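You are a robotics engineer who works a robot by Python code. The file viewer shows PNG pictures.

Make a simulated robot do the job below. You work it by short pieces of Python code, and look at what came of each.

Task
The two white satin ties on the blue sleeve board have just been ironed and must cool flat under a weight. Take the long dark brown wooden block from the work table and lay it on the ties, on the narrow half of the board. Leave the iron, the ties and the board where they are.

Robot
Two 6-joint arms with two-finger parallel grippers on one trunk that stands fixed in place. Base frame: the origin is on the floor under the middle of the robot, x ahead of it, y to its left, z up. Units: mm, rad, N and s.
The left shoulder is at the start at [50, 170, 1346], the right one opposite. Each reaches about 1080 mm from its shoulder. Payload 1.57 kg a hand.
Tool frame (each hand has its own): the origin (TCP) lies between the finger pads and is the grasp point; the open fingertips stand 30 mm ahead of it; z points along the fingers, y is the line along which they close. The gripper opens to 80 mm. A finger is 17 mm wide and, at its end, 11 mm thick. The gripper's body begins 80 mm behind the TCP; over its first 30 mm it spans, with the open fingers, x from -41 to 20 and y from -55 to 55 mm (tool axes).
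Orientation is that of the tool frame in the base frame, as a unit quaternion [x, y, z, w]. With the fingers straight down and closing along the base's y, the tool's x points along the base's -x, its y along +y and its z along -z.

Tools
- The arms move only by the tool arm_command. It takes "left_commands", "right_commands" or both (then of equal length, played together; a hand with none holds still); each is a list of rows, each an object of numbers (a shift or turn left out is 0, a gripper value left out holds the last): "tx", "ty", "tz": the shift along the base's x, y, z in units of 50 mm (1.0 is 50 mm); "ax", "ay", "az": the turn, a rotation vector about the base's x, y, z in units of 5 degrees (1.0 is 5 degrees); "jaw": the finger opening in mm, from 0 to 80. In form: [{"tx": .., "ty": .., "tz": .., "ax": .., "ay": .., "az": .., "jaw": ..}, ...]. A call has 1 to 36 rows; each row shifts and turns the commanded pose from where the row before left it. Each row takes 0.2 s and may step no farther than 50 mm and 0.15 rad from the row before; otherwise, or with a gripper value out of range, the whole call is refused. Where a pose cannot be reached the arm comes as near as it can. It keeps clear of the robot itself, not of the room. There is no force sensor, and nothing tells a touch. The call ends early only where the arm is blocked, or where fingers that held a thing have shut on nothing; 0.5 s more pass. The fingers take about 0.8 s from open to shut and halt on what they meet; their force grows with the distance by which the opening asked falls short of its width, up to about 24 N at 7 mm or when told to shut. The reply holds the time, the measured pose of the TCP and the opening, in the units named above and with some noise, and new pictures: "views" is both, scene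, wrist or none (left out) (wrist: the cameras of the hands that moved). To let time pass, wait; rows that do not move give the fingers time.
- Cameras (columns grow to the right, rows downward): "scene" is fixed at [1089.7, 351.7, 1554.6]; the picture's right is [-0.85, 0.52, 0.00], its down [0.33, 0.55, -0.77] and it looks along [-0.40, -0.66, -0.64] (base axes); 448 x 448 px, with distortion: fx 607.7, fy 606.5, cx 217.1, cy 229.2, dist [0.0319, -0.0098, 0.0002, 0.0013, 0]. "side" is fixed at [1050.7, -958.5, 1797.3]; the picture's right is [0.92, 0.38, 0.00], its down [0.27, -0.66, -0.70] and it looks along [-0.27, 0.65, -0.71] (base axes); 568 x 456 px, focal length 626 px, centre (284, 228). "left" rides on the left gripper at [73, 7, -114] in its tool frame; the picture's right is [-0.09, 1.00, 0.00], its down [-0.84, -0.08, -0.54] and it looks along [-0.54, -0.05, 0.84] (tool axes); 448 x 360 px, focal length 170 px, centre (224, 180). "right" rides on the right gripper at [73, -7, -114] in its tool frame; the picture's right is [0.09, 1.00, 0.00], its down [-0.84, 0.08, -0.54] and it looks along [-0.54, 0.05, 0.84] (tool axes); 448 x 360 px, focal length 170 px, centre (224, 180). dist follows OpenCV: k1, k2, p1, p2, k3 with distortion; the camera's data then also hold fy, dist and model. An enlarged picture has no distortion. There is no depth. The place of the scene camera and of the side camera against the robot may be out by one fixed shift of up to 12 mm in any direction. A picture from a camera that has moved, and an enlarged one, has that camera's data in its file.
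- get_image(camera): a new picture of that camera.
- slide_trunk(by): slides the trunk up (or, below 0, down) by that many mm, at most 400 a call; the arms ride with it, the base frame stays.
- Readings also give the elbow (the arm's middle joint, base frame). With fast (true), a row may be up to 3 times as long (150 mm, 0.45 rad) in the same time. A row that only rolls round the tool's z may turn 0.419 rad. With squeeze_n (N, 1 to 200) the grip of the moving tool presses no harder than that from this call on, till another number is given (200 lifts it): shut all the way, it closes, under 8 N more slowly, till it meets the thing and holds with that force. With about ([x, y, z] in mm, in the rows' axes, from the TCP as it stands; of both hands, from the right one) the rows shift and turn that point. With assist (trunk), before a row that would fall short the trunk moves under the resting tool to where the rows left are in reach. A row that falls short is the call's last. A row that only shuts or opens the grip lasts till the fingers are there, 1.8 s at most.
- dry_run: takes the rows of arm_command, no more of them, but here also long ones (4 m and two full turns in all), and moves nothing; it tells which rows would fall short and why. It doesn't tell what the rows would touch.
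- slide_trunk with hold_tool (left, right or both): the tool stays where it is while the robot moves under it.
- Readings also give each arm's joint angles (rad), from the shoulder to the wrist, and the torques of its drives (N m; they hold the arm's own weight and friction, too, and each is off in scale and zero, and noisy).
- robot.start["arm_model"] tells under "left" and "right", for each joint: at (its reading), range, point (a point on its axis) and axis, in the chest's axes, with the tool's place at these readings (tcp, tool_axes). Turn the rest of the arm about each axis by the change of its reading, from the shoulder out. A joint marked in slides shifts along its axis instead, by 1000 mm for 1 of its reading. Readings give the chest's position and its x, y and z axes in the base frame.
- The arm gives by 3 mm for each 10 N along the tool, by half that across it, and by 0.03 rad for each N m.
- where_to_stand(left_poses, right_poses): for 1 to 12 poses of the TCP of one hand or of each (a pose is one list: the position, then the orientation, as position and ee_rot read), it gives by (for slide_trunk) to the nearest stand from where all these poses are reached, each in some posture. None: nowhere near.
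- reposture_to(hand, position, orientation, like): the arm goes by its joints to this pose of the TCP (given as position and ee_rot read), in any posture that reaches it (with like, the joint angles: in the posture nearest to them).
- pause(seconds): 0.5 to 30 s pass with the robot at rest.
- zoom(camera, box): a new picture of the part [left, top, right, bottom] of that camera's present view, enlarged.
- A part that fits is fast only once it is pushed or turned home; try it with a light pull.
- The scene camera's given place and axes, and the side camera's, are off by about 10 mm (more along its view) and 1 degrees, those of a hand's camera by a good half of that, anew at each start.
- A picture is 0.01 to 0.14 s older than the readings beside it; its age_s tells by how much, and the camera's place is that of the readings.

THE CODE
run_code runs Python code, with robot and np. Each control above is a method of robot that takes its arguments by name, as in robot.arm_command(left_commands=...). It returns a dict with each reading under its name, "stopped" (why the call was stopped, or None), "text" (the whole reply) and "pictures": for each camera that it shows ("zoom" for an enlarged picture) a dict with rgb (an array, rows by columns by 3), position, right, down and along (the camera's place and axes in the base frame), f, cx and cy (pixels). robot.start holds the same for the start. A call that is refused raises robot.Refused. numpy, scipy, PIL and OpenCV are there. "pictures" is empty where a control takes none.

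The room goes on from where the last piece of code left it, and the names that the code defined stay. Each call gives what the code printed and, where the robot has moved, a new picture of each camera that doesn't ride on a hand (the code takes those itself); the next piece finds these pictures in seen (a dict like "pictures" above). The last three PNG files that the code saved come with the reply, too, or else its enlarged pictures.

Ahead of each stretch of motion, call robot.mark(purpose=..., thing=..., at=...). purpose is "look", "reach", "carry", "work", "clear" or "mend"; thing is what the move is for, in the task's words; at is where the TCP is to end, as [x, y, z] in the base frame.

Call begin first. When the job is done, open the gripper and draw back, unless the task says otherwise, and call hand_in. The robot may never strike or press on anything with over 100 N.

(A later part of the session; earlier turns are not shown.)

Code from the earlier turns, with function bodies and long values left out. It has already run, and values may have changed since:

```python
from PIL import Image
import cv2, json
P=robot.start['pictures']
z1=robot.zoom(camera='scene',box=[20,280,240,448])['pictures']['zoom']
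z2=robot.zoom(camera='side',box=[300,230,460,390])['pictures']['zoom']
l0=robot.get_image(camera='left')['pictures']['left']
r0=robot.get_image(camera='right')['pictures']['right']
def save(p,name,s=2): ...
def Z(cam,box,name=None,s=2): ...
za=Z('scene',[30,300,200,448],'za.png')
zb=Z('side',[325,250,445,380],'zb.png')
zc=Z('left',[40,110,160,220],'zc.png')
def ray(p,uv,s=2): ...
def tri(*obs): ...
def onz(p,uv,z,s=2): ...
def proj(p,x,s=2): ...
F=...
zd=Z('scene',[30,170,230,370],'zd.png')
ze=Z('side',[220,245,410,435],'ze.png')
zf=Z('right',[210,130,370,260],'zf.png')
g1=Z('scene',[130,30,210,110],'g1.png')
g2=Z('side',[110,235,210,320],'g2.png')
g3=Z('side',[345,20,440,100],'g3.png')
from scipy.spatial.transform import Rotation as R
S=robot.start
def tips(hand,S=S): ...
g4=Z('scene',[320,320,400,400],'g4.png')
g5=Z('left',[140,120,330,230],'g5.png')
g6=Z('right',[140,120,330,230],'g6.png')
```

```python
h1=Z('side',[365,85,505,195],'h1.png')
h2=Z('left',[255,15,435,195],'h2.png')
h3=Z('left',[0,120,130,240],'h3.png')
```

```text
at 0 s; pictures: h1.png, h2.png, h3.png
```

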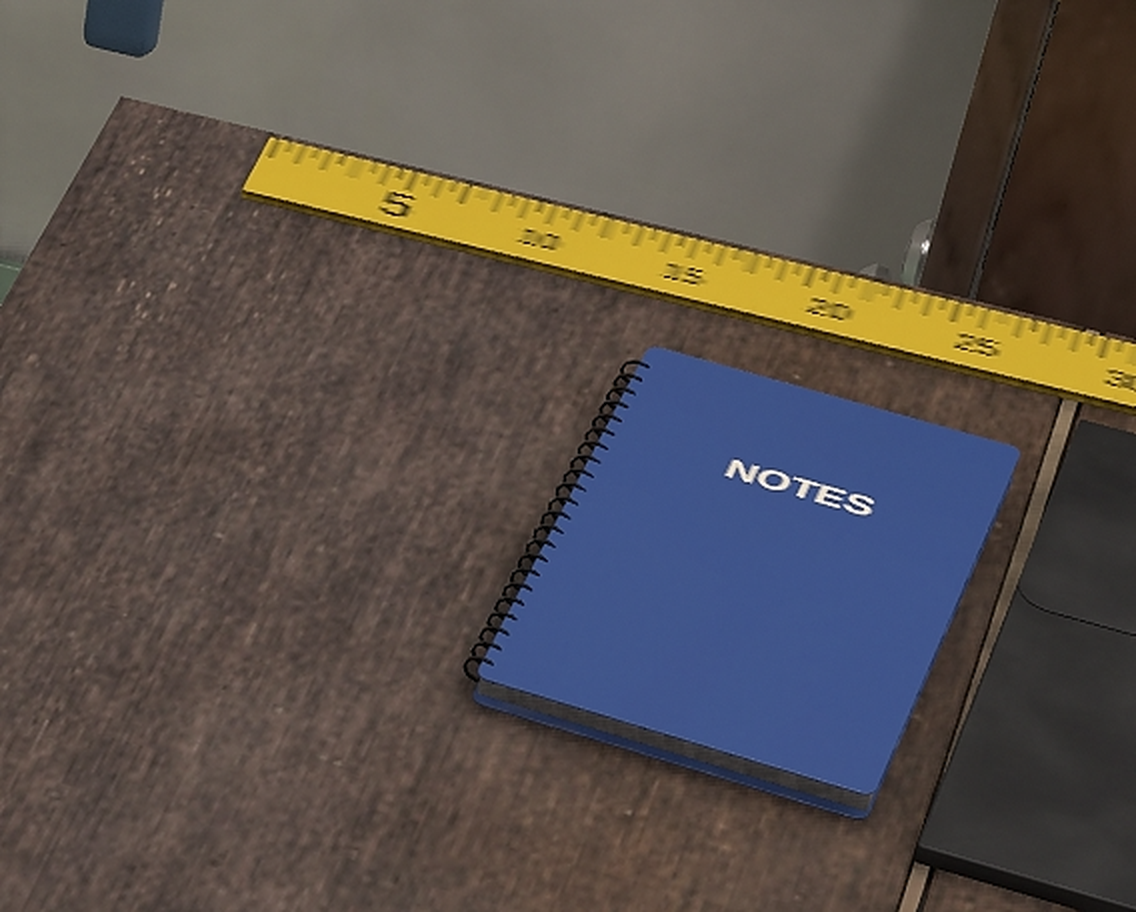

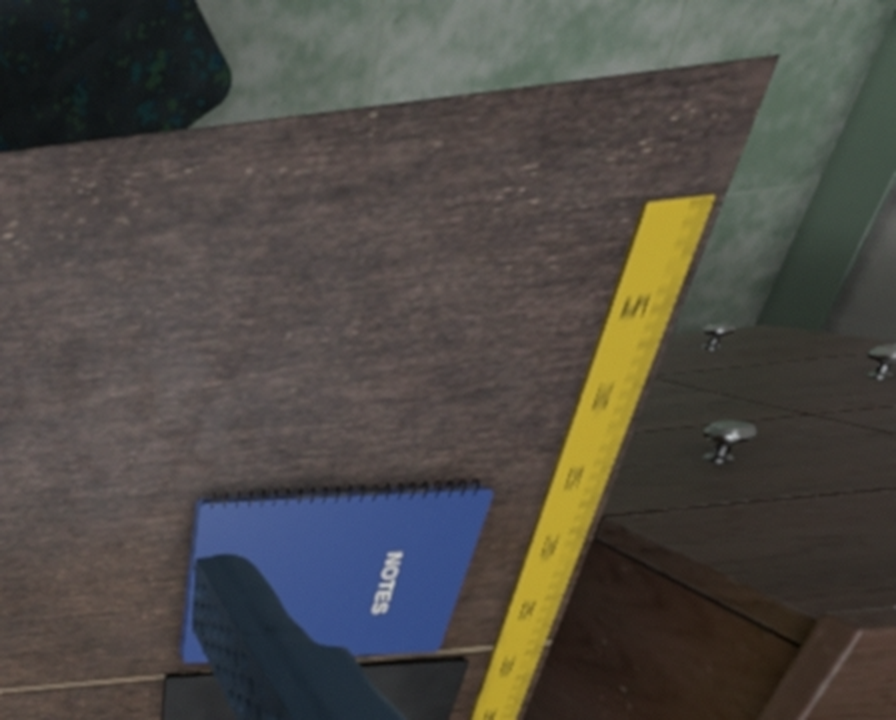

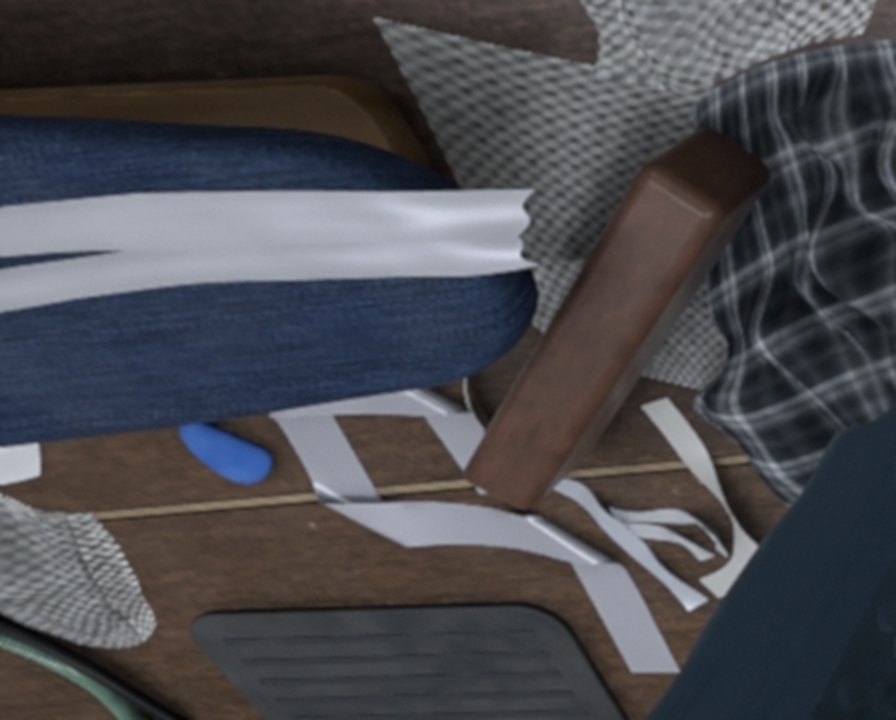

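```python
from scipy.optimize import least_squares
for p in (za,zd,g1,g4,z1): p['cam']='scene'
for p in (zb,ze,g2,g3,h1,z2,P['side']): p['cam']='side'
for p in (zc,g5,h2,h3,l0): p['cam']='left'
for p in (zf,g6,r0): p['cam']='right'
cams=['scene','side','left','right']
def corr(p,c):
    B=np.array([p['right'],p['down'],p['along']]).T
    B2=B@R.from_rotvec(c[3:]).as_matrix()
    q=dict(p);q['position']=p['position']+B@c[:3];q['right'],q['down'],q['along']=B2.T
    return q
FE={'tieA':[(za,(815,378)),(zb,(338,44)),(zc,(378,271)),(zf,(770,380))],
'tieB':[(za,(713,381)),(zb,(418,77)),(zc,(379,355)),(zf,(737,430))],
'mesh':[(za,(807,264)),(zc,(203,86)),(zf,(527,187))],
'rib1':[(za,(219,598)),(zc,(494,508))],
'rib2':[(za,(250,631)),(zc,(523,500))],
'thin1':[(za,(340,376)),(zb,(456,727))],
'thin2':[(za,(329,390)),(zb,(486,713))],
'split':[(zd,(472,548)),(ze,(627,315)),(h3,(122,251))],
'irontip':[(zd,(283,283)),(ze,(465,650)),(zf,(132,365))],
'speck':[(zd,(710,580)),(ze,(343,428)),(zf,(417,81))],
'tcorner':[(h1,(122,96)),(h2,(778,56))],
'rul1':[(h1,(270,137)),(h2,(715,195))],
'rul2':[(h1,(243,190)),(h2,(646,203))],
'nb1':[(h1,(649,345)),(h2,(494,489))],
'nb2':[(h1,(1021,449)),(h2,(440,651))],
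'nb3':[(h1,(874,796)),(h2,(183,663))],
'ribE1':[(zf,(234,643)),(h3,(629,671)),(P['side'],(500.5*2,424*2))],
'ribE2':[(zf,(272,647)),(h3,(679,672)),(P['side'],(505*2,412*2))],
'loop1':[(zd,(152,685)),(ze,(820,664))],
}
AN=[(g1,'right',(-1,-1),(294,552)),(g1,'right',(1,-1),(389,528)),
(g2,'right',(-1,1),(799,329)),(g2,'right',(1,1),(694,294)),(g2,'right',(-1,-1),(484,761)),
(g3,'left',(-1,1),(608,556)),(g3,'left',(1,1),(521,537)),
(g4,'left',(-1,-1),(329,680)),(g4,'left',(1,-1),(479,595)),
(g5,'left',(1,-1),(163,309)),(g5,'left',(-1,-1),(184,388)),(g5,'left',(1,1),(628,264)),(g5,'left',(-1,1),(624,345)),
(g6,'right',(1,-1),(186,253)),(g6,'right',(-1,-1),(190,331)),(g6,'right',(1,1),(611,292)),(g6,'right',(-1,1),(593,366))]
AN=[(p,np.array(S[h+'_position']),R.from_quat(S[h+'_ee_rot']).as_matrix(),40,s,uv) for p,h,s,uv in AN]
table=['speck','tcorner','mesh']
def BA(FE,AN):
    names=list(FE)
    x0=np.r_[np.zeros(24),8.5,0,30,780,np.concatenate([tri(*FE[k])[0] for k in names])]
    def res(x,verbose=False):
        C={c:x[6*i:6*i+6] for i,c in enumerate(cams)};r=[]
        for c in cams:
            k=1 if c in('scene','side') else .6
            r+=list(C[c]/(np.array([9,9,15,.015,.015,.015])*k))
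        hx,hy,hz,tz=x[24:28]
        r+=[(hx-8.5)/.5,hy/.5,(hz-30)/1.5]
        def e(p,X,uv,smm):
            q=corr(p,C[p['cam']]);w=(X-q['position'])@q['along']
            sig=np.hypot(2,smm*2*p['f']/w)
            return (proj(q,X)-uv),sig
        for p,pos,rot,hw,s,uv in AN:
            d,sig=e(p,pos+rot@np.array([s[0]*hx,s[1]*(hw+hy),hz]),uv,.7);r+=list(d/sig)
            if verbose: print(p['cam'],s,d.round(1))
        for i,k in enumerate(names):
            X=x[28+3*i:31+3*i];ds=[]
            for p,uv in FE[k]:
                d,sig=e(p,X,uv,3 if k in('split',) else .5);r+=list(d/sig);ds.append(d.round(0).tolist())
            if k in table: r.append((X[2]-tz)/1.5)
            if verbose: print(k,X.round(1),ds)
        return np.array(r)
    o=least_squares(res,x0,loss='soft_l1',f_scale=2,x_scale='jac');res(o.x,True)
    C={c:o.x[6*i:6*i+6] for i,c in enumerate(cams)}
    for c in cams: print(c,C[c][:3].round(1),np.degrees(C[c][3:]).round(2))
    print(o.x[24:28],o.cost)
    return C
C=BA(FE,AN)
def K(p): return corr(p,C[p['cam']])
for k,v in F.items(): print(k,*tri(*[(K(p),uv) for p,uv in v]))
```

```text
scene (-1, -1) [0.7 1.9]
scene (1, -1) [0.6 0.4]
side (-1, 1) [-1.3  1.1]
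side (1, 1) [0.  0.4]
side (-1, -1) [ 1.8 -2.5]
side (-1, 1) [-0.5 -1. ]
side (1, 1) [-0.1 -1.4]
scene (-1, -1) [-1.1  1. ]
scene (1, -1) [-0.  -1.1]
left (1, -1) [ 0.6 -1. ]
left (-1, -1) [ 2.2 -1.4]
left (1, 1) [-1.2 -0.3]
left (-1, 1) [-1.8  2.1]
right (1, -1) [-1.2  1.3]
right (-1, -1) [-1.5  1.2]
right (1, 1) [ 0.9 -0.9]
right (-1, 1) [-0.6 -1.2]
tieA [ 841.4 -131.9  870.4] [[2.0, 0.0], [-0.0, 1.0], [-0.0, 1.0], [-0.0, 0.0]]
tieB [ 867.7 -140.7  877.8] [[0.0, -1.0], [1.0, -1.0], [0.0, -0.0], [-1.0, -0.0]]
mesh [ 790.8 -236.2  781.2] [[-0.0, -0.0], [0.0, -1.0], [-0.0, 1.0]]
rib1 [ 993.  -220.   778.5] [[-0.0, -0.0], [0.0, -0.0]]
rib2 [ 989.7 -204.1  779.3] [[0.0, 1.0], [-1.0, 0.0]]
thin1 [ 932.4 -274.8  779.5] [[0.0, -0.0], [0.0, 0.0]]
thin2 [ 938.4 -269.3  782.5] [[-1.0, 0.0], [-1.0, -0.0]]
split [ 845.  -284.5  880.6] [[-1.0, -4.0], [-1.0, -1.0], [3.0, -1.0]]
irontip [ 847.  -446.3  888.1] [[0.0, -2.0], [1.0, 2.0], [3.0, -1.0]]
speck [ 737.8 -311.3  780.3] [[-0.0, -1.0], [1.0, 0.0], [1.0, -0.0]]
tcorner [692.2 566.4 781.4] [[0.0, 1.0], [0.0, -0.0]]
rul1 [748.3 557.7 785.2] [[0.0, -0.0], [-0.0, -0.0]]
rul2 [748.6 522.8 785.2] [[-0.0, 0.0], [0.0, 0.0]]
nb1 [898.9 481.3 791.7] [[-0.0, 0.0], [0.0, 0.0]]
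nb2 [1022.2  476.7  790. ] [[0.0, -0.0], [-1.0, -1.0]]
nb3 [1013.1  286.5  790.6] [[-0.0, 0.0], [0.0, 0.0]]
ribE1 [1186.4 -321.9  779.6] [[1.0, 0.0], [0.0, 1.0], [-1.0, 1.0]]
ribE2 [1191.  -292.4  778.1] [[-1.0, 0.0], [-0.0, -1.0], [1.0, -1.0]]
loop1 [ 951.2 -352.6  805.6] [[-2.0, 1.0], [-2.0, -1.0]]
scene [ 10.4  -3.8 -10.6] [ 0.15 -0.13  0.65]
side [-1.3 -6.5  4.7] [-0.21 -0.48 -0.67]
left [-1.3 -4.4 14.2] [0.54 0.   0.59]
right [-2.4 -2.6  5.3] [ 0.25  0.23 -0.09]
[8.29022819e+00 5.84636765e-01 2.95730850e+01 7.80958185e+02] 11.494395390111407
tieA [ 841.4 -132.   870.4] [0.5, 0.2, 0.4]
tieB [ 867.7 -140.9  877.6] [0.1, 0.2, 0.2]
mesh [ 791.1 -235.8  781.9] [0.1, 0.1]
rib1 [ 993.  -220.1  778.4] [0.0, 0.0]
rib2 [ 989.7 -204.1  779.1] [0.4, 0.4]
thin1 [ 936.3 -270.5  784.7] [2.6, 2.6]
thin2 [ 934.5 -273.7  777.2] [2.5, 2.5]
bF- [ 993.6 -280.6  828.8] [2.1, 1.4, 1.3]
bF+ [1016.7 -260.5  830. ] [1.4, 0.6, 1.5]
bN- [ 849.  -115.6  833.5] [0.3, 0.3]
bN+ [872.3 -96.8 831.6] [1.1, 0.5, 0.9]
at 0 s; pictures: none, as the robot has not moved
```

```python
def ortho(p,z,x0=740,x1=1060,y0=-520,y1=-60,k=2):
    q=K(p)
    ys=np.arange(y0,y1,1/k);xs=np.arange(x0,x1,1/k)
    Y,X=np.meshgrid(ys,xs)
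    d=np.stack([X,Y,np.full_like(X,z)],-1)-q['position'];w=d@q['along']
    u=(d@q['right'])/w*q['f']+q['cx'];v=(d@q['down'])/w*q['f']+q['cy']
    im=cv2.remap(np.ascontiguousarray(q['rgb'].astype(np.uint8)),u.astype(np.float32),v.astype(np.float32),cv2.INTER_CUBIC)
    for x in range(750,x1,50):
        cv2.line(im,(0,(x-x0)*k),(im.shape[1],(x-x0)*k),(0,200,0),1);cv2.putText(im,str(x),(2,(x-x0)*k-2),0,.45,(255,255,0),1)
    for y in range(-800,y1,50):
        cv2.line(im,((y-y0)*k,0),((y-y0)*k,im.shape[0]),(0,200,0),1);cv2.putText(im,str(y),((y-y0)*k+2,12),0,.45,(255,255,0),1)
    return im
zs=Z('scene',[0,100,300,448]);zs['cam']='scene'
Image.fromarray(np.vstack([ortho(zs,880,y0=-800,x1=980),ortho(ze,880,y0=-800,x1=980)])).save('o1.png')
def box(c,yaw,L,W,H):
    r=R.from_euler('z',yaw,degrees=True).as_matrix()
    return np.array([c+r@np.array([a*L/2,b*W/2,h*H/2]) for a in(-1,1) for b in(-1,1) for h in(-1,1)])
def drawbox(p,B):
    im=cv2.resize(np.ascontiguousarray(p['rgb'].astype(np.uint8)),None,fx=2,fy=2,interpolation=cv2.INTER_CUBIC)
    uv=[tuple(int(round(a)) for a in proj(K(p),x)) for x in B]
    for i in range(8):
        for b in(1,2,4):
            if not i&b: cv2.line(im,uv[i],uv[i|b],(0,255,0),1)
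    return im
B=box(np.array([933,-188.5,806]),-48.7,222,33,50)
Image.fromarray(drawbox(za,B)).save('o2.png')
Image.fromarray(np.hstack([drawbox(zb,B)[:880,300:900],np.pad(drawbox(zc,B)[:,200:750],((0,160),(0,0),(0,0)))])).save('o3.png')
```

```text
at 0 s; pictures: o1.png, o2.png, o3.png
```

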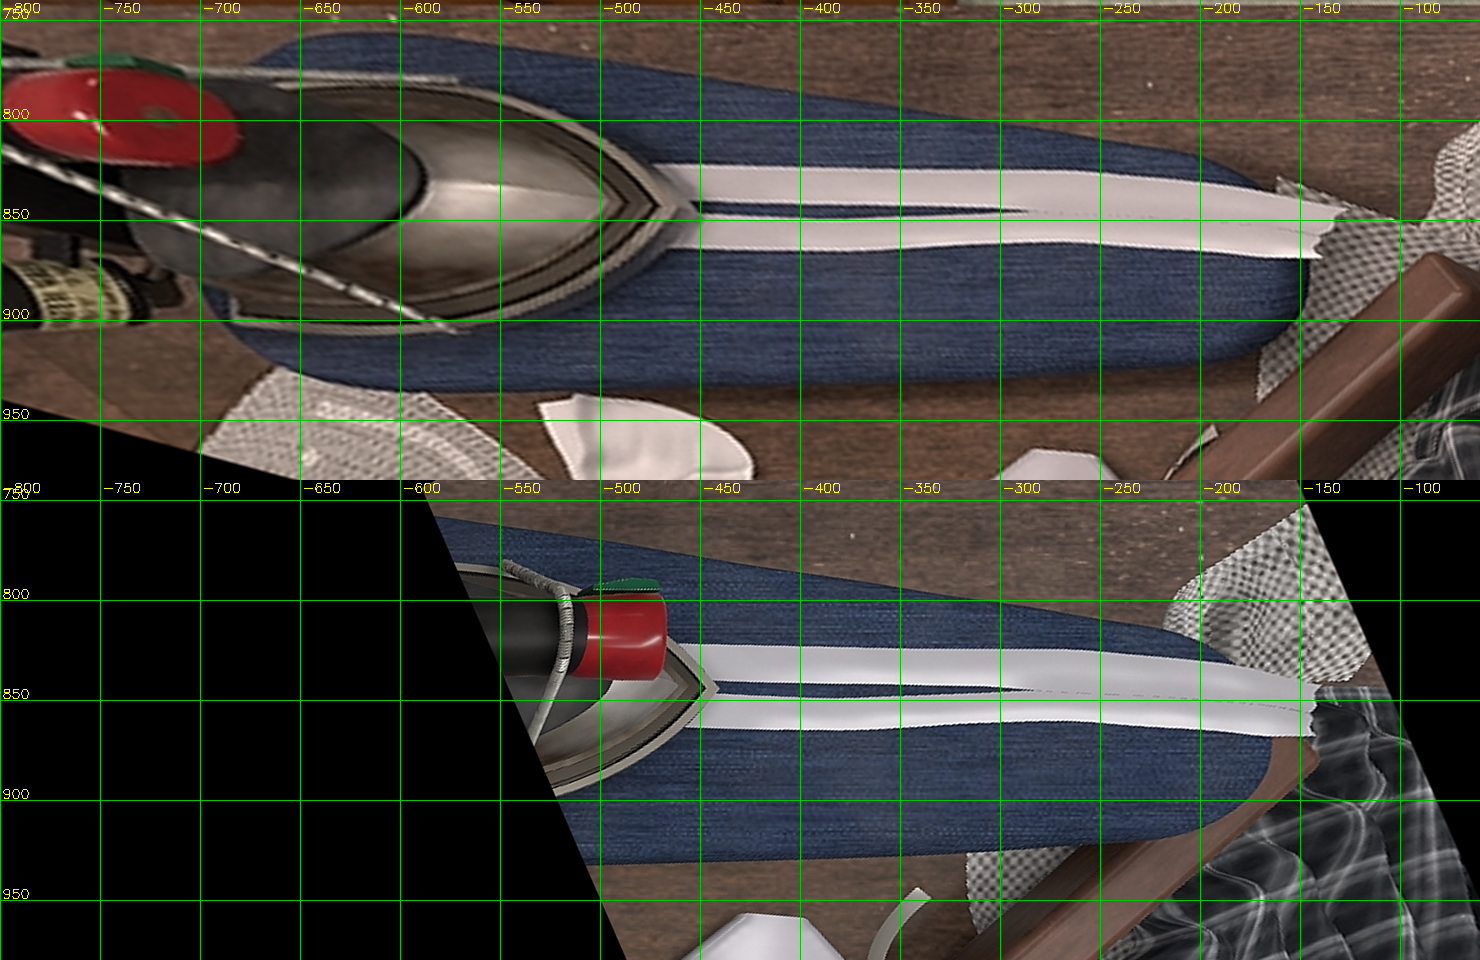

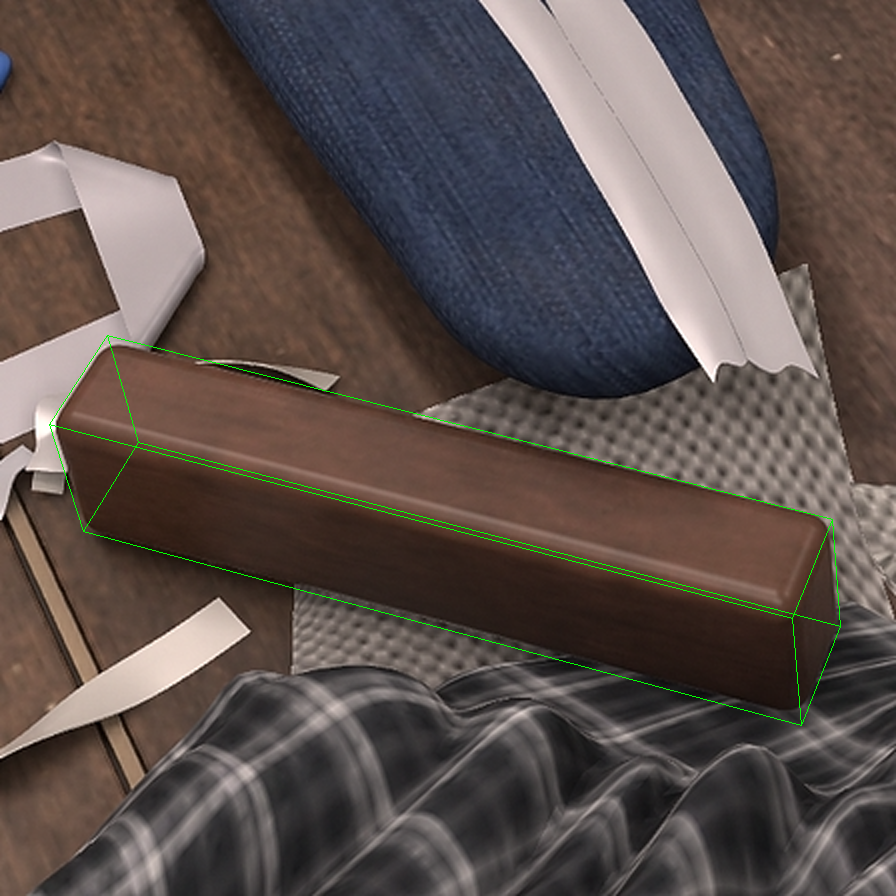

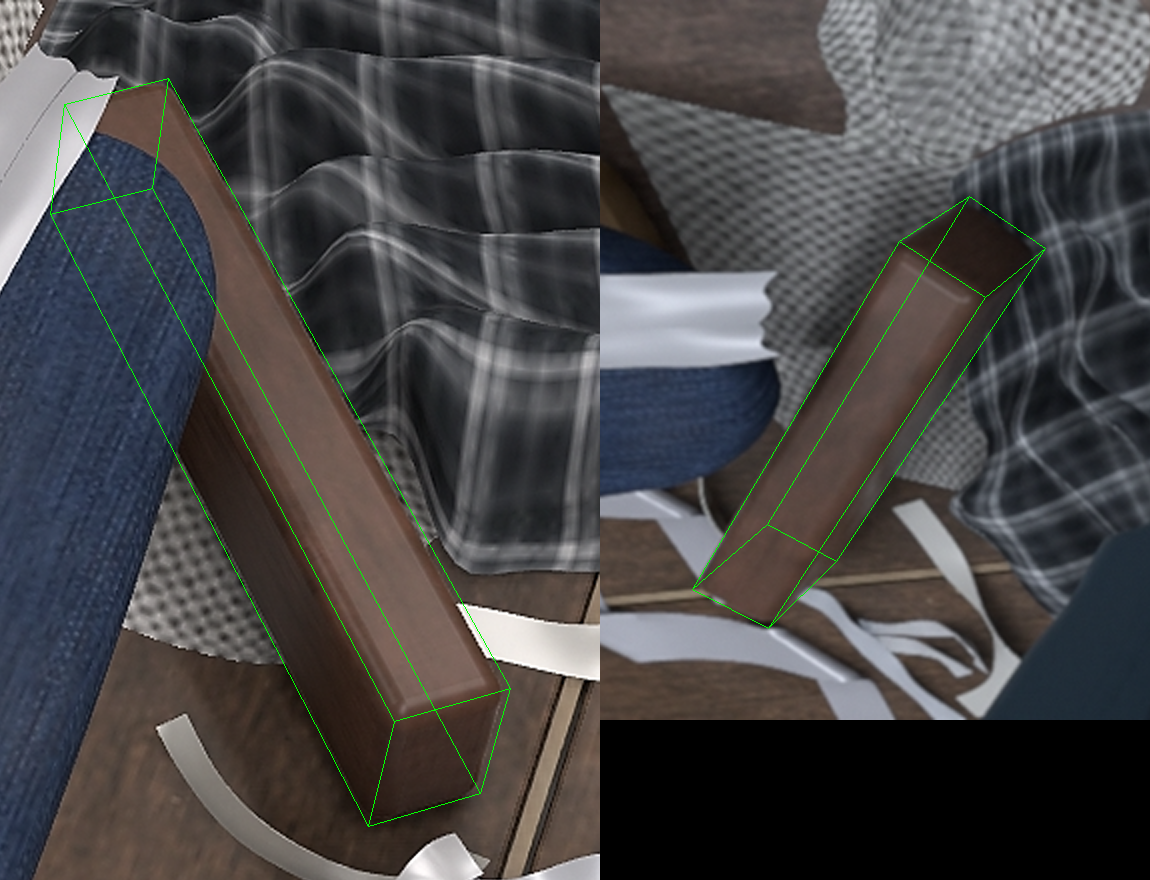

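```python
R0=R.from_quat([0,1,0,0])
def ori(yaw,lean):
    # lean>0: fingers point outward along the yawed +x
    return R.from_euler('z',yaw,degrees=True)*R.from_euler('y',-lean,degrees=True)*R0
bc=np.array([933,-188.5,0]);yaw=-48.7
t=np.array([np.cos(np.radians(yaw)),np.sin(np.radians(yaw)),0]);n=np.array([-t[1],t[0],0])
print(ori(yaw,11).as_matrix().round(2))
for s,le in((0,0),(20,0),(45,0),(45,8),(45,11),(50,13)):
    p=bc+s*t+[0,0,825]
    print(s,le,robot.where_to_stand(right_poses=[list(p)+list(ori(yaw,le).as_quat())])['text'])
print(robot.dry_run(right_commands=[{'tz':-0.4}]*8)['text'])
print(robot.dry_run(right_commands=[{'tz':-0.4}]*8,left_commands=[{'tz':-0.4}]*8)['text'])
print(robot.dry_run(right_commands=[{'tz':0.4}]*5)['text'])
print(robot.dry_run(left_commands=[{'tx':-1}]*8)['text'])
# table's front edge
print([onz(K(zd),uv,781) for uv in((350,0),(680,380),(896,632))])
k1=Z('scene',[110,300,200,390],'k1.png');k1['cam']='scene'
k2=Z('left',[40,120,110,190],'k2.png');k2['cam']='left'
k3=Z('side',[60,130,230,320],'k3.png');k3['cam']='side'
```

```text
[[-0.65  0.75  0.13]
 [ 0.74  0.66 -0.14]
 [-0.19  0.   -0.98]]
0 0 by: None
20 0 by: None
45 0 by: None
45 8 by: None
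45 11 by: None
50 13 by: None
right hand would fall short: row 1, 2, 3, 4, 5, 6, 7, 8 (row 1: the arm can't take that pose from this posture; short by 20.0 mm and 0.0 rad; no clear posture reaches the last pose from here; with assist the robot looks for a place from which the rows are in reach)
left hand would fall short: row 1, 2, 3, 4, 5, 6, 7, 8 (row 1: the arm can't take that pose from this posture; short by 20.0 mm and 0.0 rad; no clear posture reaches the last pose from here; with assist the robot looks for a place from which the rows are in reach)
right hand would fall short: row 1, 2, 3, 4, 5, 6, 7, 8 (row 1: the arm can't take that pose from this posture; short by 20.0 mm and 0.0 rad; no clear posture reaches the last pose from here; with assist the robot looks for a place from which the rows are in reach)
right hand would fall short: row 1, 2, 3, 4, 5 (row 1: the arm can't take that pose from this posture; short by 20.0 mm and 0.0 rad; the last pose is in reach with the trunk moved by 100.0 mm; with assist the robot looks for a place from which the rows are in reach)
left hand would fall short: row 7, 8 (row 7: joint 2, 3 at its end (1 is at the shoulder); short by 14.0 mm and 0.0 rad; no clear posture reaches the last pose from here; with assist the robot looks for a place from which the rows are in reach)
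[array([ 692., -767.,  781.]), array([ 690.6, -420.4,  781. ]), array([ 690.9, -247.4,  781. ])]
at 0 s; pictures: scene, side, k1.png, k2.png, k3.png
```

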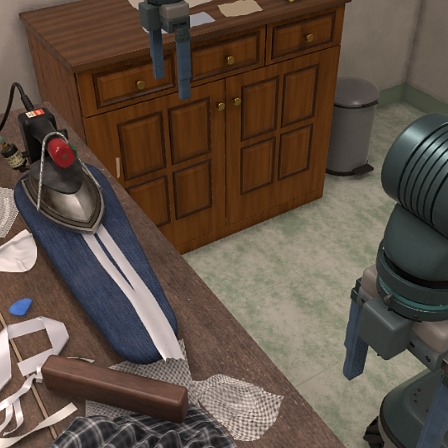

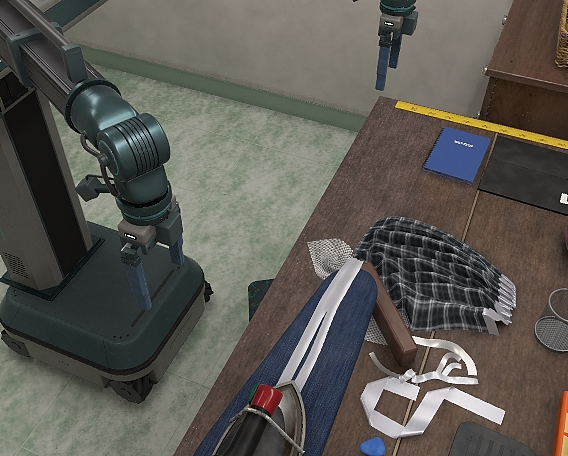

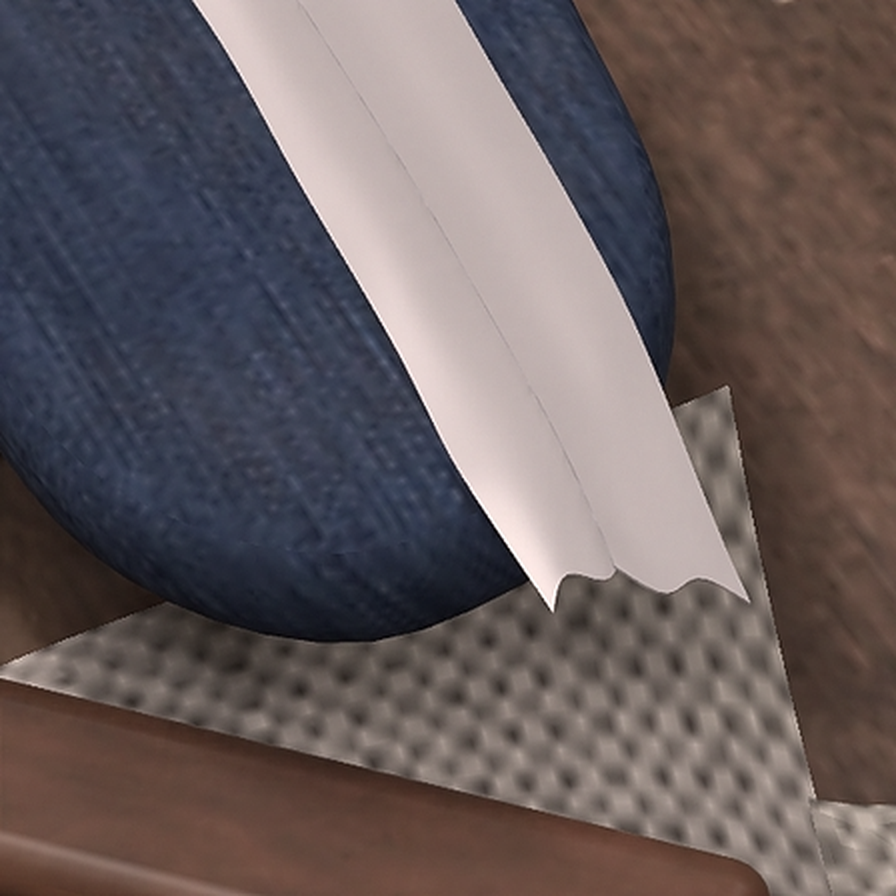

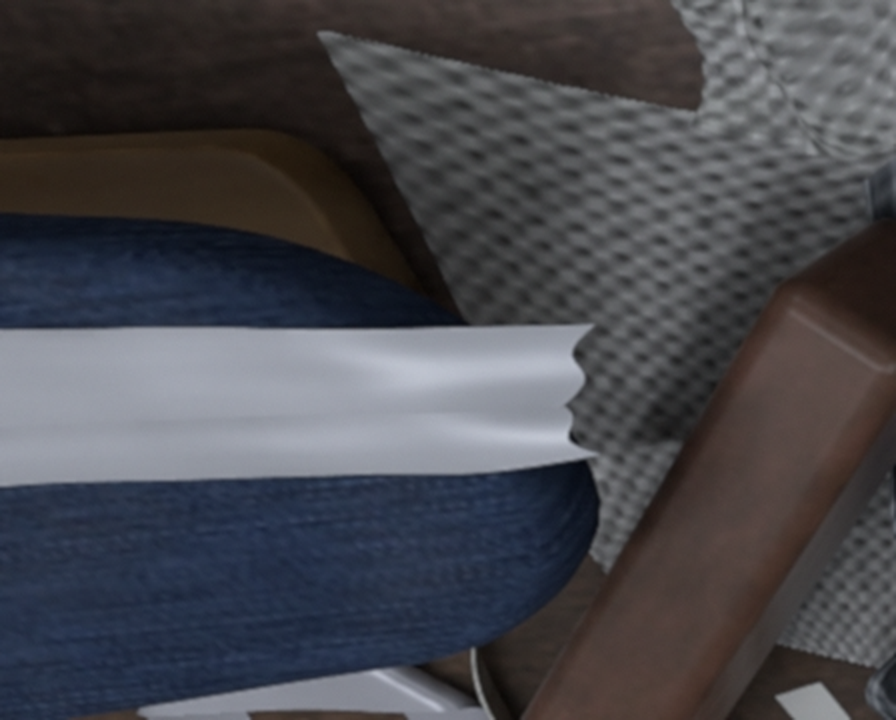

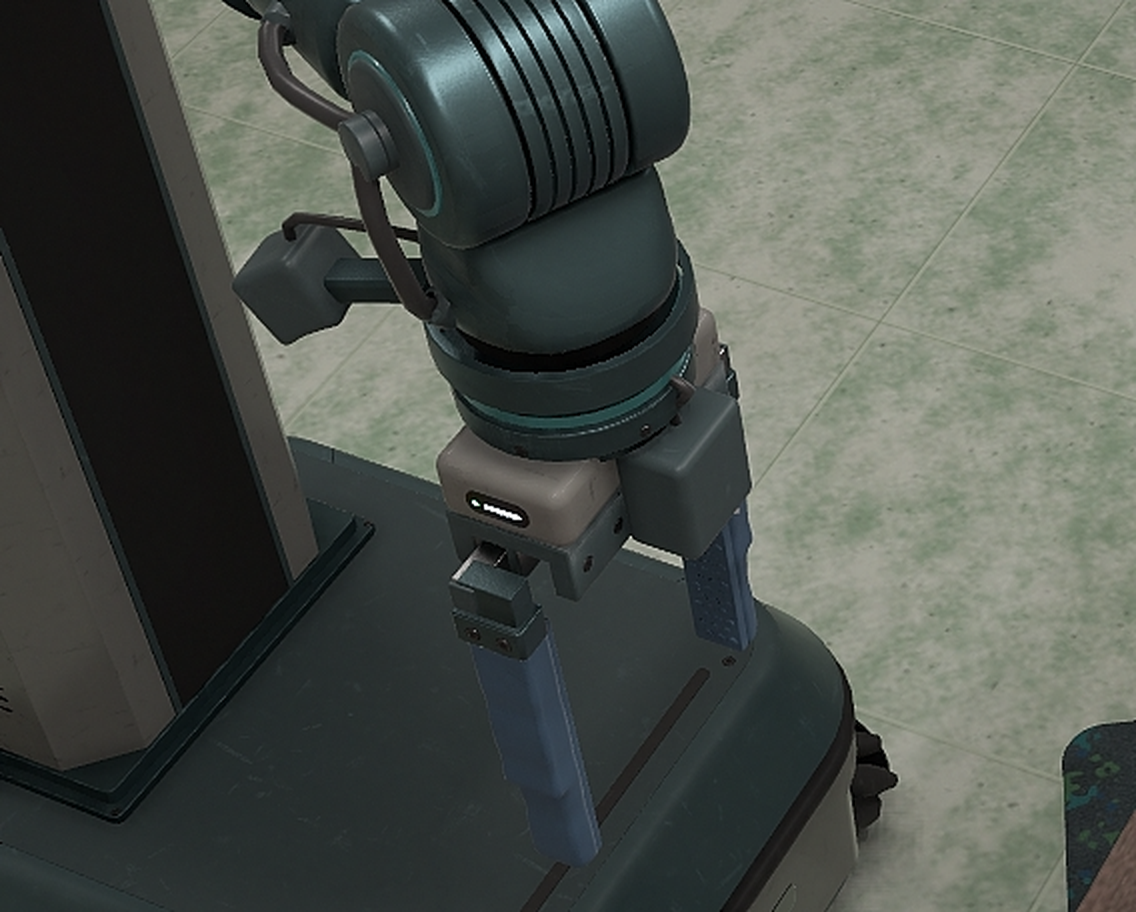

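```python
def rows_to(p0,r0,p1,r1,nn,jaw=None):
    d=(np.array(p1)-np.array(p0))/nn/50;w=np.degrees((r1*r0.inv()).as_rotvec())/nn/5
    rows=[dict(tx=d[0],ty=d[1],tz=d[2],ax=w[0],ay=w[1],az=w[2]) for i in range(nn)]
    return [{k:float(v) for k,v in r.items()} for r in rows]
pr=np.array(S['right_position']);rr=R.from_quat(S['right_ee_rot'])
for s,le in((-20,0),(0,0),(10,0),(20,0),(45,8),(45,11),(50,13),(55,15)):
    p=bc+s*t+[0,0,pr[2]+220*(1-np.cos(np.radians(le)))]
    print(s,le,robot.dry_run(right_commands=rows_to(pr,rr,p,ori(yaw,le),1))['text'])
for z in (1123,1000,900,860,840,825,815):
    print(z,[robot.where_to_stand(right_poses=[[x,-250,z]+list(ori(yaw,0).as_quat())])['text'] for x in (800,850,880,900,920)])
```

```text
-20 0 every row is in reach
0 0 right hand would fall short: row 1 (row 1: joint 2, 3 at its end (1 is at the shoulder); short by 13.0 mm and 0.017 rad; no clear posture reaches the last pose from here; with assist the robot looks for a place from which the rows are in reach)
10 0 right hand would fall short: row 1 (row 1: joint 2, 3 at its end (1 is at the shoulder); short by 23.0 mm and 0.052 rad; no clear posture reaches the last pose from here; with assist the robot looks for a place from which the rows are in reach)
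20 0 right hand would fall short: row 1 (row 1: joint 2, 3 at its end (1 is at the shoulder); short by 33.0 mm and 0.07 rad; no clear posture reaches the last pose from here; with assist the robot looks for a place from which the rows are in reach)
45 8 right hand would fall short: row 1 (row 1: joint 2, 3 at its end (1 is at the shoulder); short by 27.0 mm and 0.052 rad; no clear posture reaches the last pose from here; with assist the robot looks for a place from which the rows are in reach)
45 11 right hand would fall short: row 1 (row 1: joint 2, 3 at its end (1 is at the shoulder); short by 16.0 mm and 0.035 rad; no clear posture reaches the last pose from here; with assist the robot looks for a place from which the rows are in reach)
50 13 right hand would fall short: row 1 (row 1: joint 2, 3 at its end (1 is at the shoulder); short by 13.0 mm and 0.017 rad; no clear posture reaches the last pose from here; with assist the robot looks for a place from which the rows are in reach)
55 15 right hand would fall short: row 1 (row 1: joint 2, 3 at its end (1 is at the shoulder); short by 11.0 mm and 0.017 rad; no clear posture reaches the last pose from here; with assist the robot looks for a place from which the rows are in reach)
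1123 ['by: None', 'by: None', 'by: None', 'by: None', 'by: None']
1000 ['by: None', 'by: None', 'by: None', 'by: None', 'by: None']
900 ['by: None', 'by: None', 'by: None', 'by: None', 'by: None']
860 ['by: None', 'by: None', 'by: None', 'by: None', 'by: None']
840 ['by: None', 'by: None', 'by: None', 'by: None', 'by: None']
825 ['by: -300.0', 'by: -300.0', 'by: None', 'by: None', 'by: None']
815 ['by: None', 'by: None', 'by: None', 'by: None', 'by: None']
at 0 s; pictures: scene, side
```

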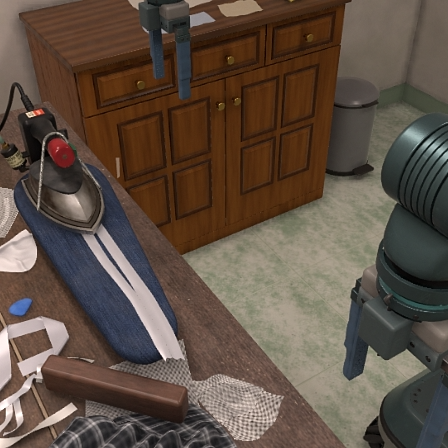

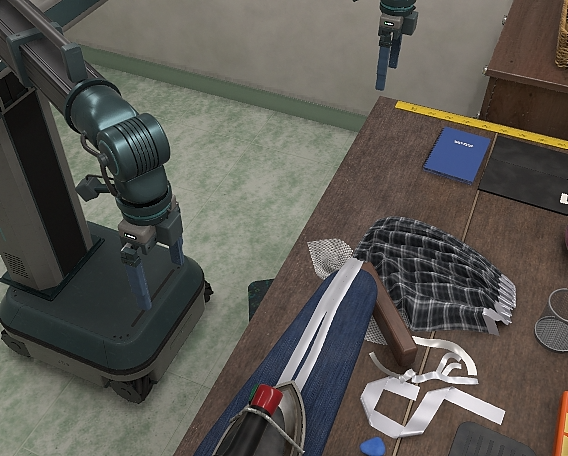

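```python
for x in (918,920,922,924,926,930):
    print(x,robot.dry_run(right_commands=rows_to(pr,rr,[x,-170.6,pr[2]],ori(0,0),1))['text'][:140])
def planeview(p,O,A,Bv,ar,br,k=6,step=10):
    q=K(p);a=np.arange(*ar,1/k);b=np.arange(*br,1/k);aa,bb=np.meshgrid(a,b)
    d=O+aa[...,None]*A+bb[...,None]*Bv-q['position'];w=d@q['along']
    u=(d@q['right'])/w*q['f']+q['cx'];v=(d@q['down'])/w*q['f']+q['cy']
    im=cv2.remap(np.ascontiguousarray(q['rgb'].astype(np.uint8)),u.astype(np.float32),v.astype(np.float32),cv2.INTER_CUBIC)
    im=np.clip(255*(im/255.)**0.75,0,255).astype(np.uint8)
    ov=im.copy()
    for x in range(int(np.ceil(ar[0]/step)*step),ar[1],step):
        cv2.line(ov,(int((x-ar[0])*k),0),(int((x-ar[0])*k),im.shape[0]),(0,255,0),1);cv2.putText(ov,str(x),(int((x-ar[0])*k)+2,12),0,.4,(255,255,0),1)
    for y in range(int(np.ceil(br[0]/step)*step),br[1],step):
        cv2.line(ov,(0,int((y-br[0])*k)),(im.shape[1],int((y-br[0])*k)),(0,255,0),1);cv2.putText(ov,str(y),(2,int((y-br[0])*k)-2),0,.4,(255,255,0),1)
    return (0.5*im+0.5*ov).astype(np.uint8)
ex,ey,ez=np.eye(3)
g7=Z('scene',[120,0,230,110]);g7['cam']='scene'
g8=Z('scene',[330,250,448,390]);g8['cam']='scene'
pl=np.array(S['left_position'])
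Image.fromarray(np.hstack([planeview(g7,pr+8.3*ex,ey,-ez,(-70,70),(-110,40)),planeview(g8,pl+8.3*ex,ey,-ez,(-70,-20),(-110,40)),planeview(g2,pr+8.3*ex,ey,-ez,(-70,-20),(-110,40))])).save('o1.png')
Image.fromarray(np.hstack([planeview(p,np.array([0,0,868.]),ey,ex,(-290,-130),(820,1000),k=3,step=20) for p in (za,zb,zc)])).save('o2.png')
Image.fromarray(planeview(k3,pr-7*ey,ex,-ez,(-130,80),(-220,40),k=3,step=20)).save('o3.png')
```

```text
918 every row is in reach
920 every row is in reach
922 every row is in reach
924 every row is in reach
926 every row is in reach
930 right hand would fall short: row 1 (row 1: joint 2, 3 at its end (1 is at the shoulder); short by 9.0 mm and 0.0 rad; no clear posture reach
at 0 s; pictures: scene, side, o1.png, o2.png, o3.png
```

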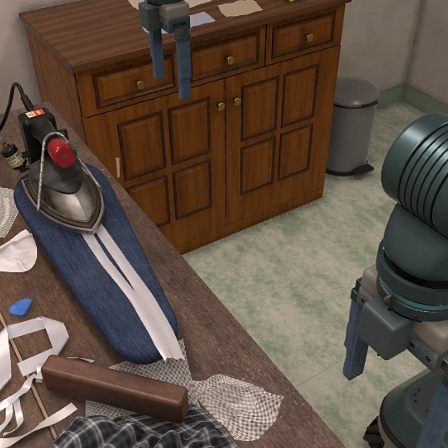

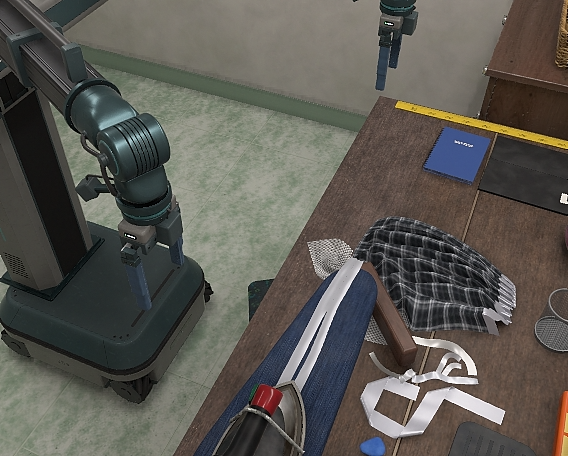

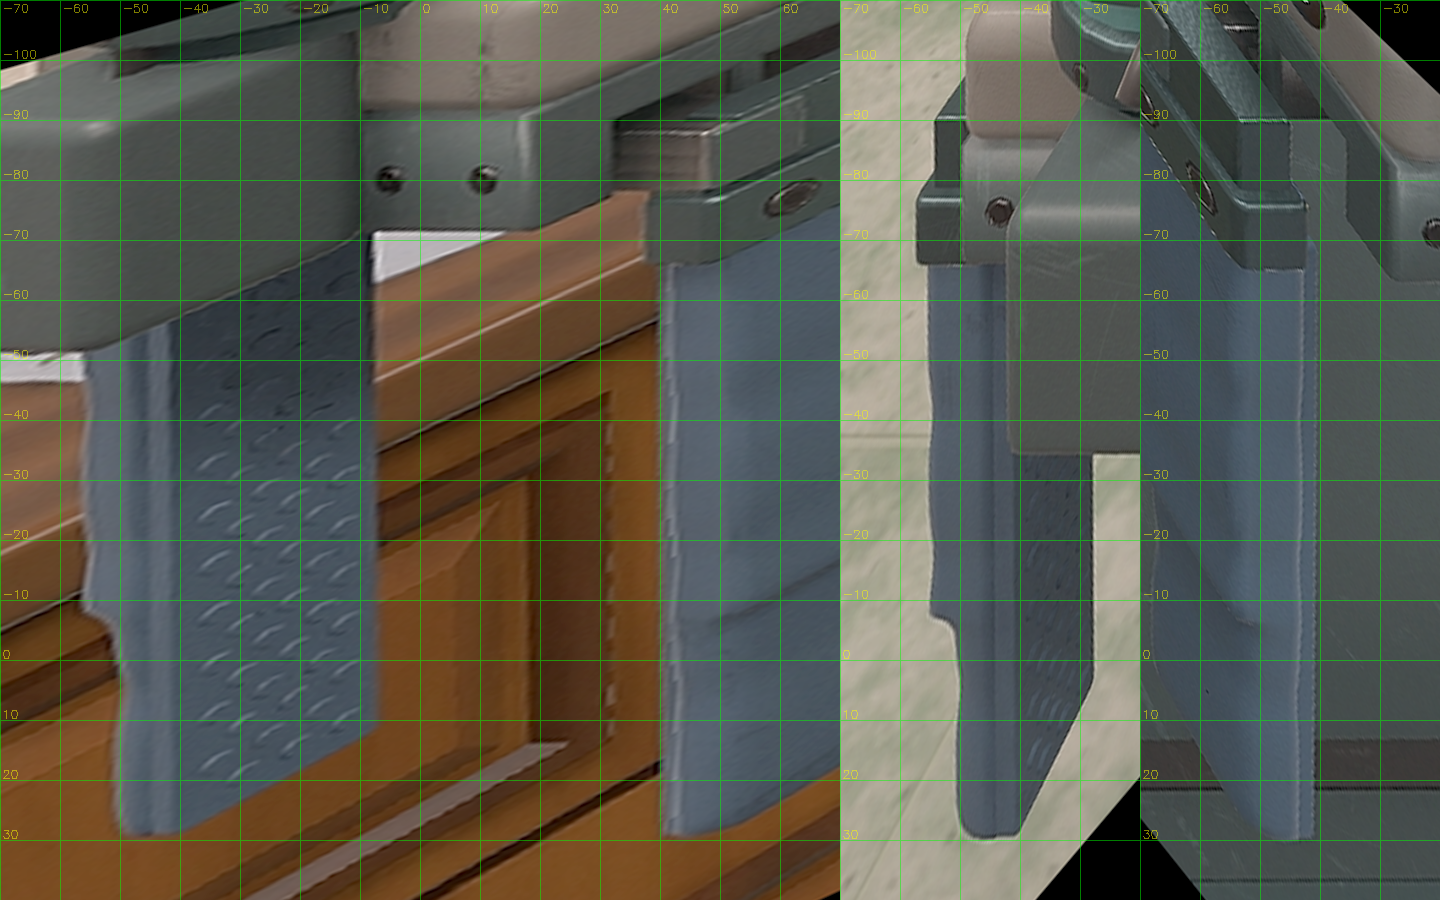

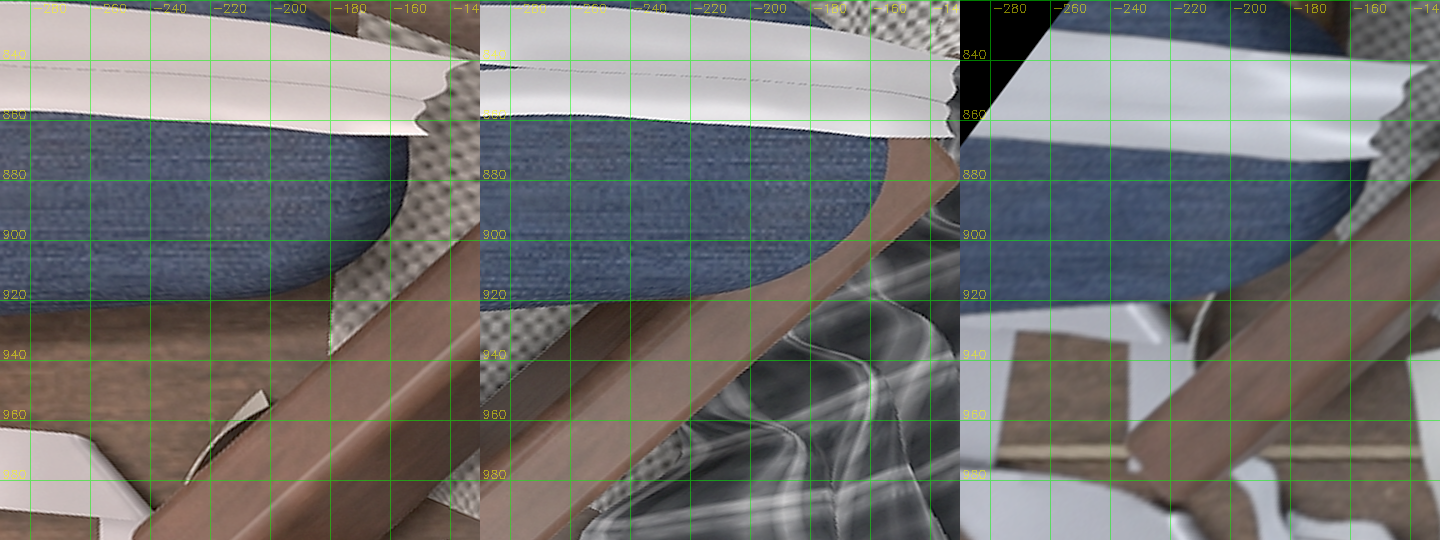

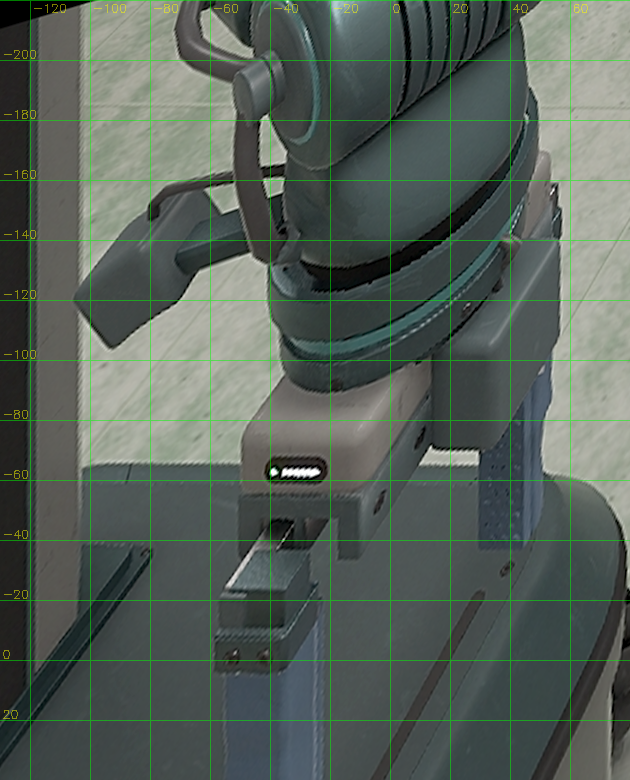

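```python
edge=np.array([[932,-500],[927,-350],[923,-280],[921,-250],[919,-222],[917,-204],[914,-192],[910,-182],[904,-172],[898,-166],[889,-160],[879,-157],[867,-156],[850,-160],[835,-172],[818,-200],[800,-310],[770,-500]],np.float32)
def dboard(X):
    d=-cv2.pointPolygonTest(edge,(float(X[0]),float(X[1])),True)
    dz=max(X[2]-881,855-X[2])
    return max(d,dz) if min(d,dz)<0 else np.hypot(d,dz)
def gpts(op):
    h=op/2;pts=[]
    for z in np.arange(-90,30.1,2):
        th=11 if z>-6 else (15 if z>-66 else 17.5);w=8.5 if z>-66 else 10.5
        for x in(-w,w):
            for sg in(-1,1): pts.append([x,sg*(h+th),z])
    for x in(-41,20):
        for y in(-55,0,55): pts.append([x,y,-78])
    pts+=[[95,-20,-108],[60,-20,-110]]
    return np.array(pts)
sh=np.array([50.5,-170.6])
for s in(45,50,55,60):
  for z in(822,826):
    le=next(l for l in np.arange(0,40,.25) if np.linalg.norm((bc+(s-220*np.sin(np.radians(l)))*t)[:2]-sh)<867.5)
    p=bc+s*t+[0,0,z];r=ori(yaw,le)
    print(s,z,le,[round(min(dboard(x) for x in p+r.apply(gpts(op))),1) for op in(34,42,46,50)])
# plane sweep for fold heights in block coordinates
from scipy.ndimage import gaussian_filter as gf
def samp(p,z):
    q=K(p);aa,bb=np.meshgrid(np.arange(-160,130,.5),np.arange(-30,110,.5))
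    d=bc+[0,0,z]+aa[...,None]*t+bb[...,None]*n-q['position'];w=d@q['along']
    u=(d@q['right'])/w*q['f']+q['cx'];v=(d@q['down'])/w*q['f']+q['cy']
    return gf(cv2.remap(q['rgb'].astype(np.float32).mean(2),u.astype(np.float32),v.astype(np.float32),cv2.INTER_LINEAR),1)
def ncc(a,b,s=10):
    a=a-gf(a,s);b=b-gf(b,s);return gf(a*b,s)/np.sqrt(gf(a*a,s)*gf(b*b,s)+1)
zsw=np.arange(776,846,2);sc=[]
for z in zsw:
    a,b,c=samp(za,z),samp(zb,z),samp(zc,z);sc.append(ncc(a,b)+ncc(a,c)+ncc(b,c))
H=zsw[np.argmax(sc,0)]
print('s',np.arange(-150,60,15))
for nn_ in range(20,80,6): print(nn_,H[(nn_+30)*2,(np.arange(-150,60,15)+160)*2])
```

```text
45 822 18.0 [np.float64(0.5), -1.6, -2.8, -4.4]
45 826 18.0 [2.0, -0.8, -2.4, -3.6]
50 822 19.5 [-0.2, np.float64(-0.3), -1.4, -2.6]
50 826 19.5 [np.float64(3.7), np.float64(0.8), -0.6, -1.8]
55 822 20.75 [np.float64(1.8), np.float64(-1.0), np.float64(-1.0), np.float64(-1.0)]
55 826 20.75 [np.float64(3.6), 2.9, 1.3, np.float64(-0.0)]
60 822 22.25 [3.7, 0.5, -0.6, np.float64(-1.9)]
60 826 22.25 [np.float64(4.7), np.float64(2.3), np.float64(2.1), np.float64(1.7)]
s [-150 -135 -120 -105  -90  -75  -60  -45  -30  -15    0   15   30   45]
20 [800 804 790 830 780 830 782 786 780 828 780 812 810 838]
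26 [822 814 798 782 836 804 780 788 788 844 780 780 844 838]
32 [826 782 798 788 788 784 778 788 788 844 840 780 842 838]
38 [826 782 828 788 804 792 784 790 798 786 804 792 844 780]
44 [794 782 828 808 790 842 784 790 804 838 804 792 844 780]
50 [814 810 812 808 808 842 830 814 802 810 808 794 784 784]
56 [814 808 810 826 810 802 808 816 802 814 810 806 838 784]
62 [800 808 798 800 810 808 792 814 808 816 814 808 798 784]
68 [816 808 820 824 810 806 792 814 808 816 814 808 800 798]
74 [816 834 820 824 808 804 792 812 808 814 814 808 802 798]
at 0 s; pictures: none, as the robot has not moved
```

```python
def dboard(X,r=7):
    d=-cv2.pointPolygonTest(edge,(float(X[0]),float(X[1])),True)+r
    dz=max(X[2]-880,855-X[2])+r
    return float(max(d,dz) if min(d,dz)<0 else np.hypot(d,dz))-r
for s in(45,50,55,60):
  for z in(826,829,832):
    le=next(l for l in np.arange(0,40,.25) if np.linalg.norm((bc+2*n+(s-220*np.sin(np.radians(l)))*t)[:2]-sh)<867.5)
    p=bc+s*t+2*n+[0,0,z];r=ori(yaw,le)
    print(s,z,le,[round(min(dboard(x) for x in p+r.apply(gpts(op))),1) for op in(34,42,46,50)])
le=21
pg=bc+54*t+2*n
ph=pg+[0,0,pr[2]+220*(1-np.cos(np.radians(le)))]
def path(p0,yl0,p1,yl1,nn,r0=None,jaw=None,ease=True):
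    # level move of the wrist: TCP height follows the lean
    u=np.linspace(0,1,nn+1)
    if ease: u=0.35*u+0.65*(3*u**2-2*u**3)
    zl=lambda l:220*(1-np.cos(np.radians(l)))
    rows=[];pp=np.array(p0,float);rp=r0 if r0 is not None else ori(*yl0)
    for a in u[1:]:
        y=yl0[0]+a*(yl1[0]-yl0[0]);l=yl0[1]+a*(yl1[1]-yl0[1])
        p=np.array(p0)*(1-a)+a*np.array([p1[0],p1[1],0]);p[2]=p0[2]+zl(l)-zl(yl0[1]);r=ori(y,l)
        row=rows_to(pp,rp,p,r,1)[0]
        if jaw is not None: row['jaw']=jaw
        rows.append(row);pp=p;rp=r
    return rows
RR=path(pr,(0,0),ph,(yaw,le),14,jaw=46)
LL=path(pl,(0,0),[630,169.2],(0,0),14)
print(robot.dry_run(right_commands=RR,left_commands=LL)['text'])
print('knob',tri((K(zs),proj(K(zs),[797,-720,880])),(K(g6),(255,603))))
```

```text
45 826 18.75 [4.4, 1.2, -0.3, -1.9]
45 829 18.75 [5.0, 1.9, 0.3, -1.3]
45 832 18.75 [5.6, 2.4, 0.9, -0.7]
50 826 20.0 [6.6, 3.5, 1.9, 0.4]
50 829 20.0 [7.2, 4.1, 2.5, 1.0]
50 832 20.0 [7.8, 4.8, 3.2, 1.7]
55 826 21.5 [7.7, 5.5, 3.9, 2.4]
55 829 21.5 [9.3, 6.2, 4.6, 3.1]
55 832 21.5 [10.0, 6.9, 5.3, 3.8]
60 826 22.75 [8.9, 6.5, 5.5, 4.5]
60 829 22.75 [10.9, 8.4, 6.8, 5.3]
60 832 22.75 [12.2, 9.1, 7.5, 6.0]
every row is in reach
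knob (array([ 846.7, -530.8,  998.9]), [0.8, 0.8])
at 0 s; pictures: scene, side
```

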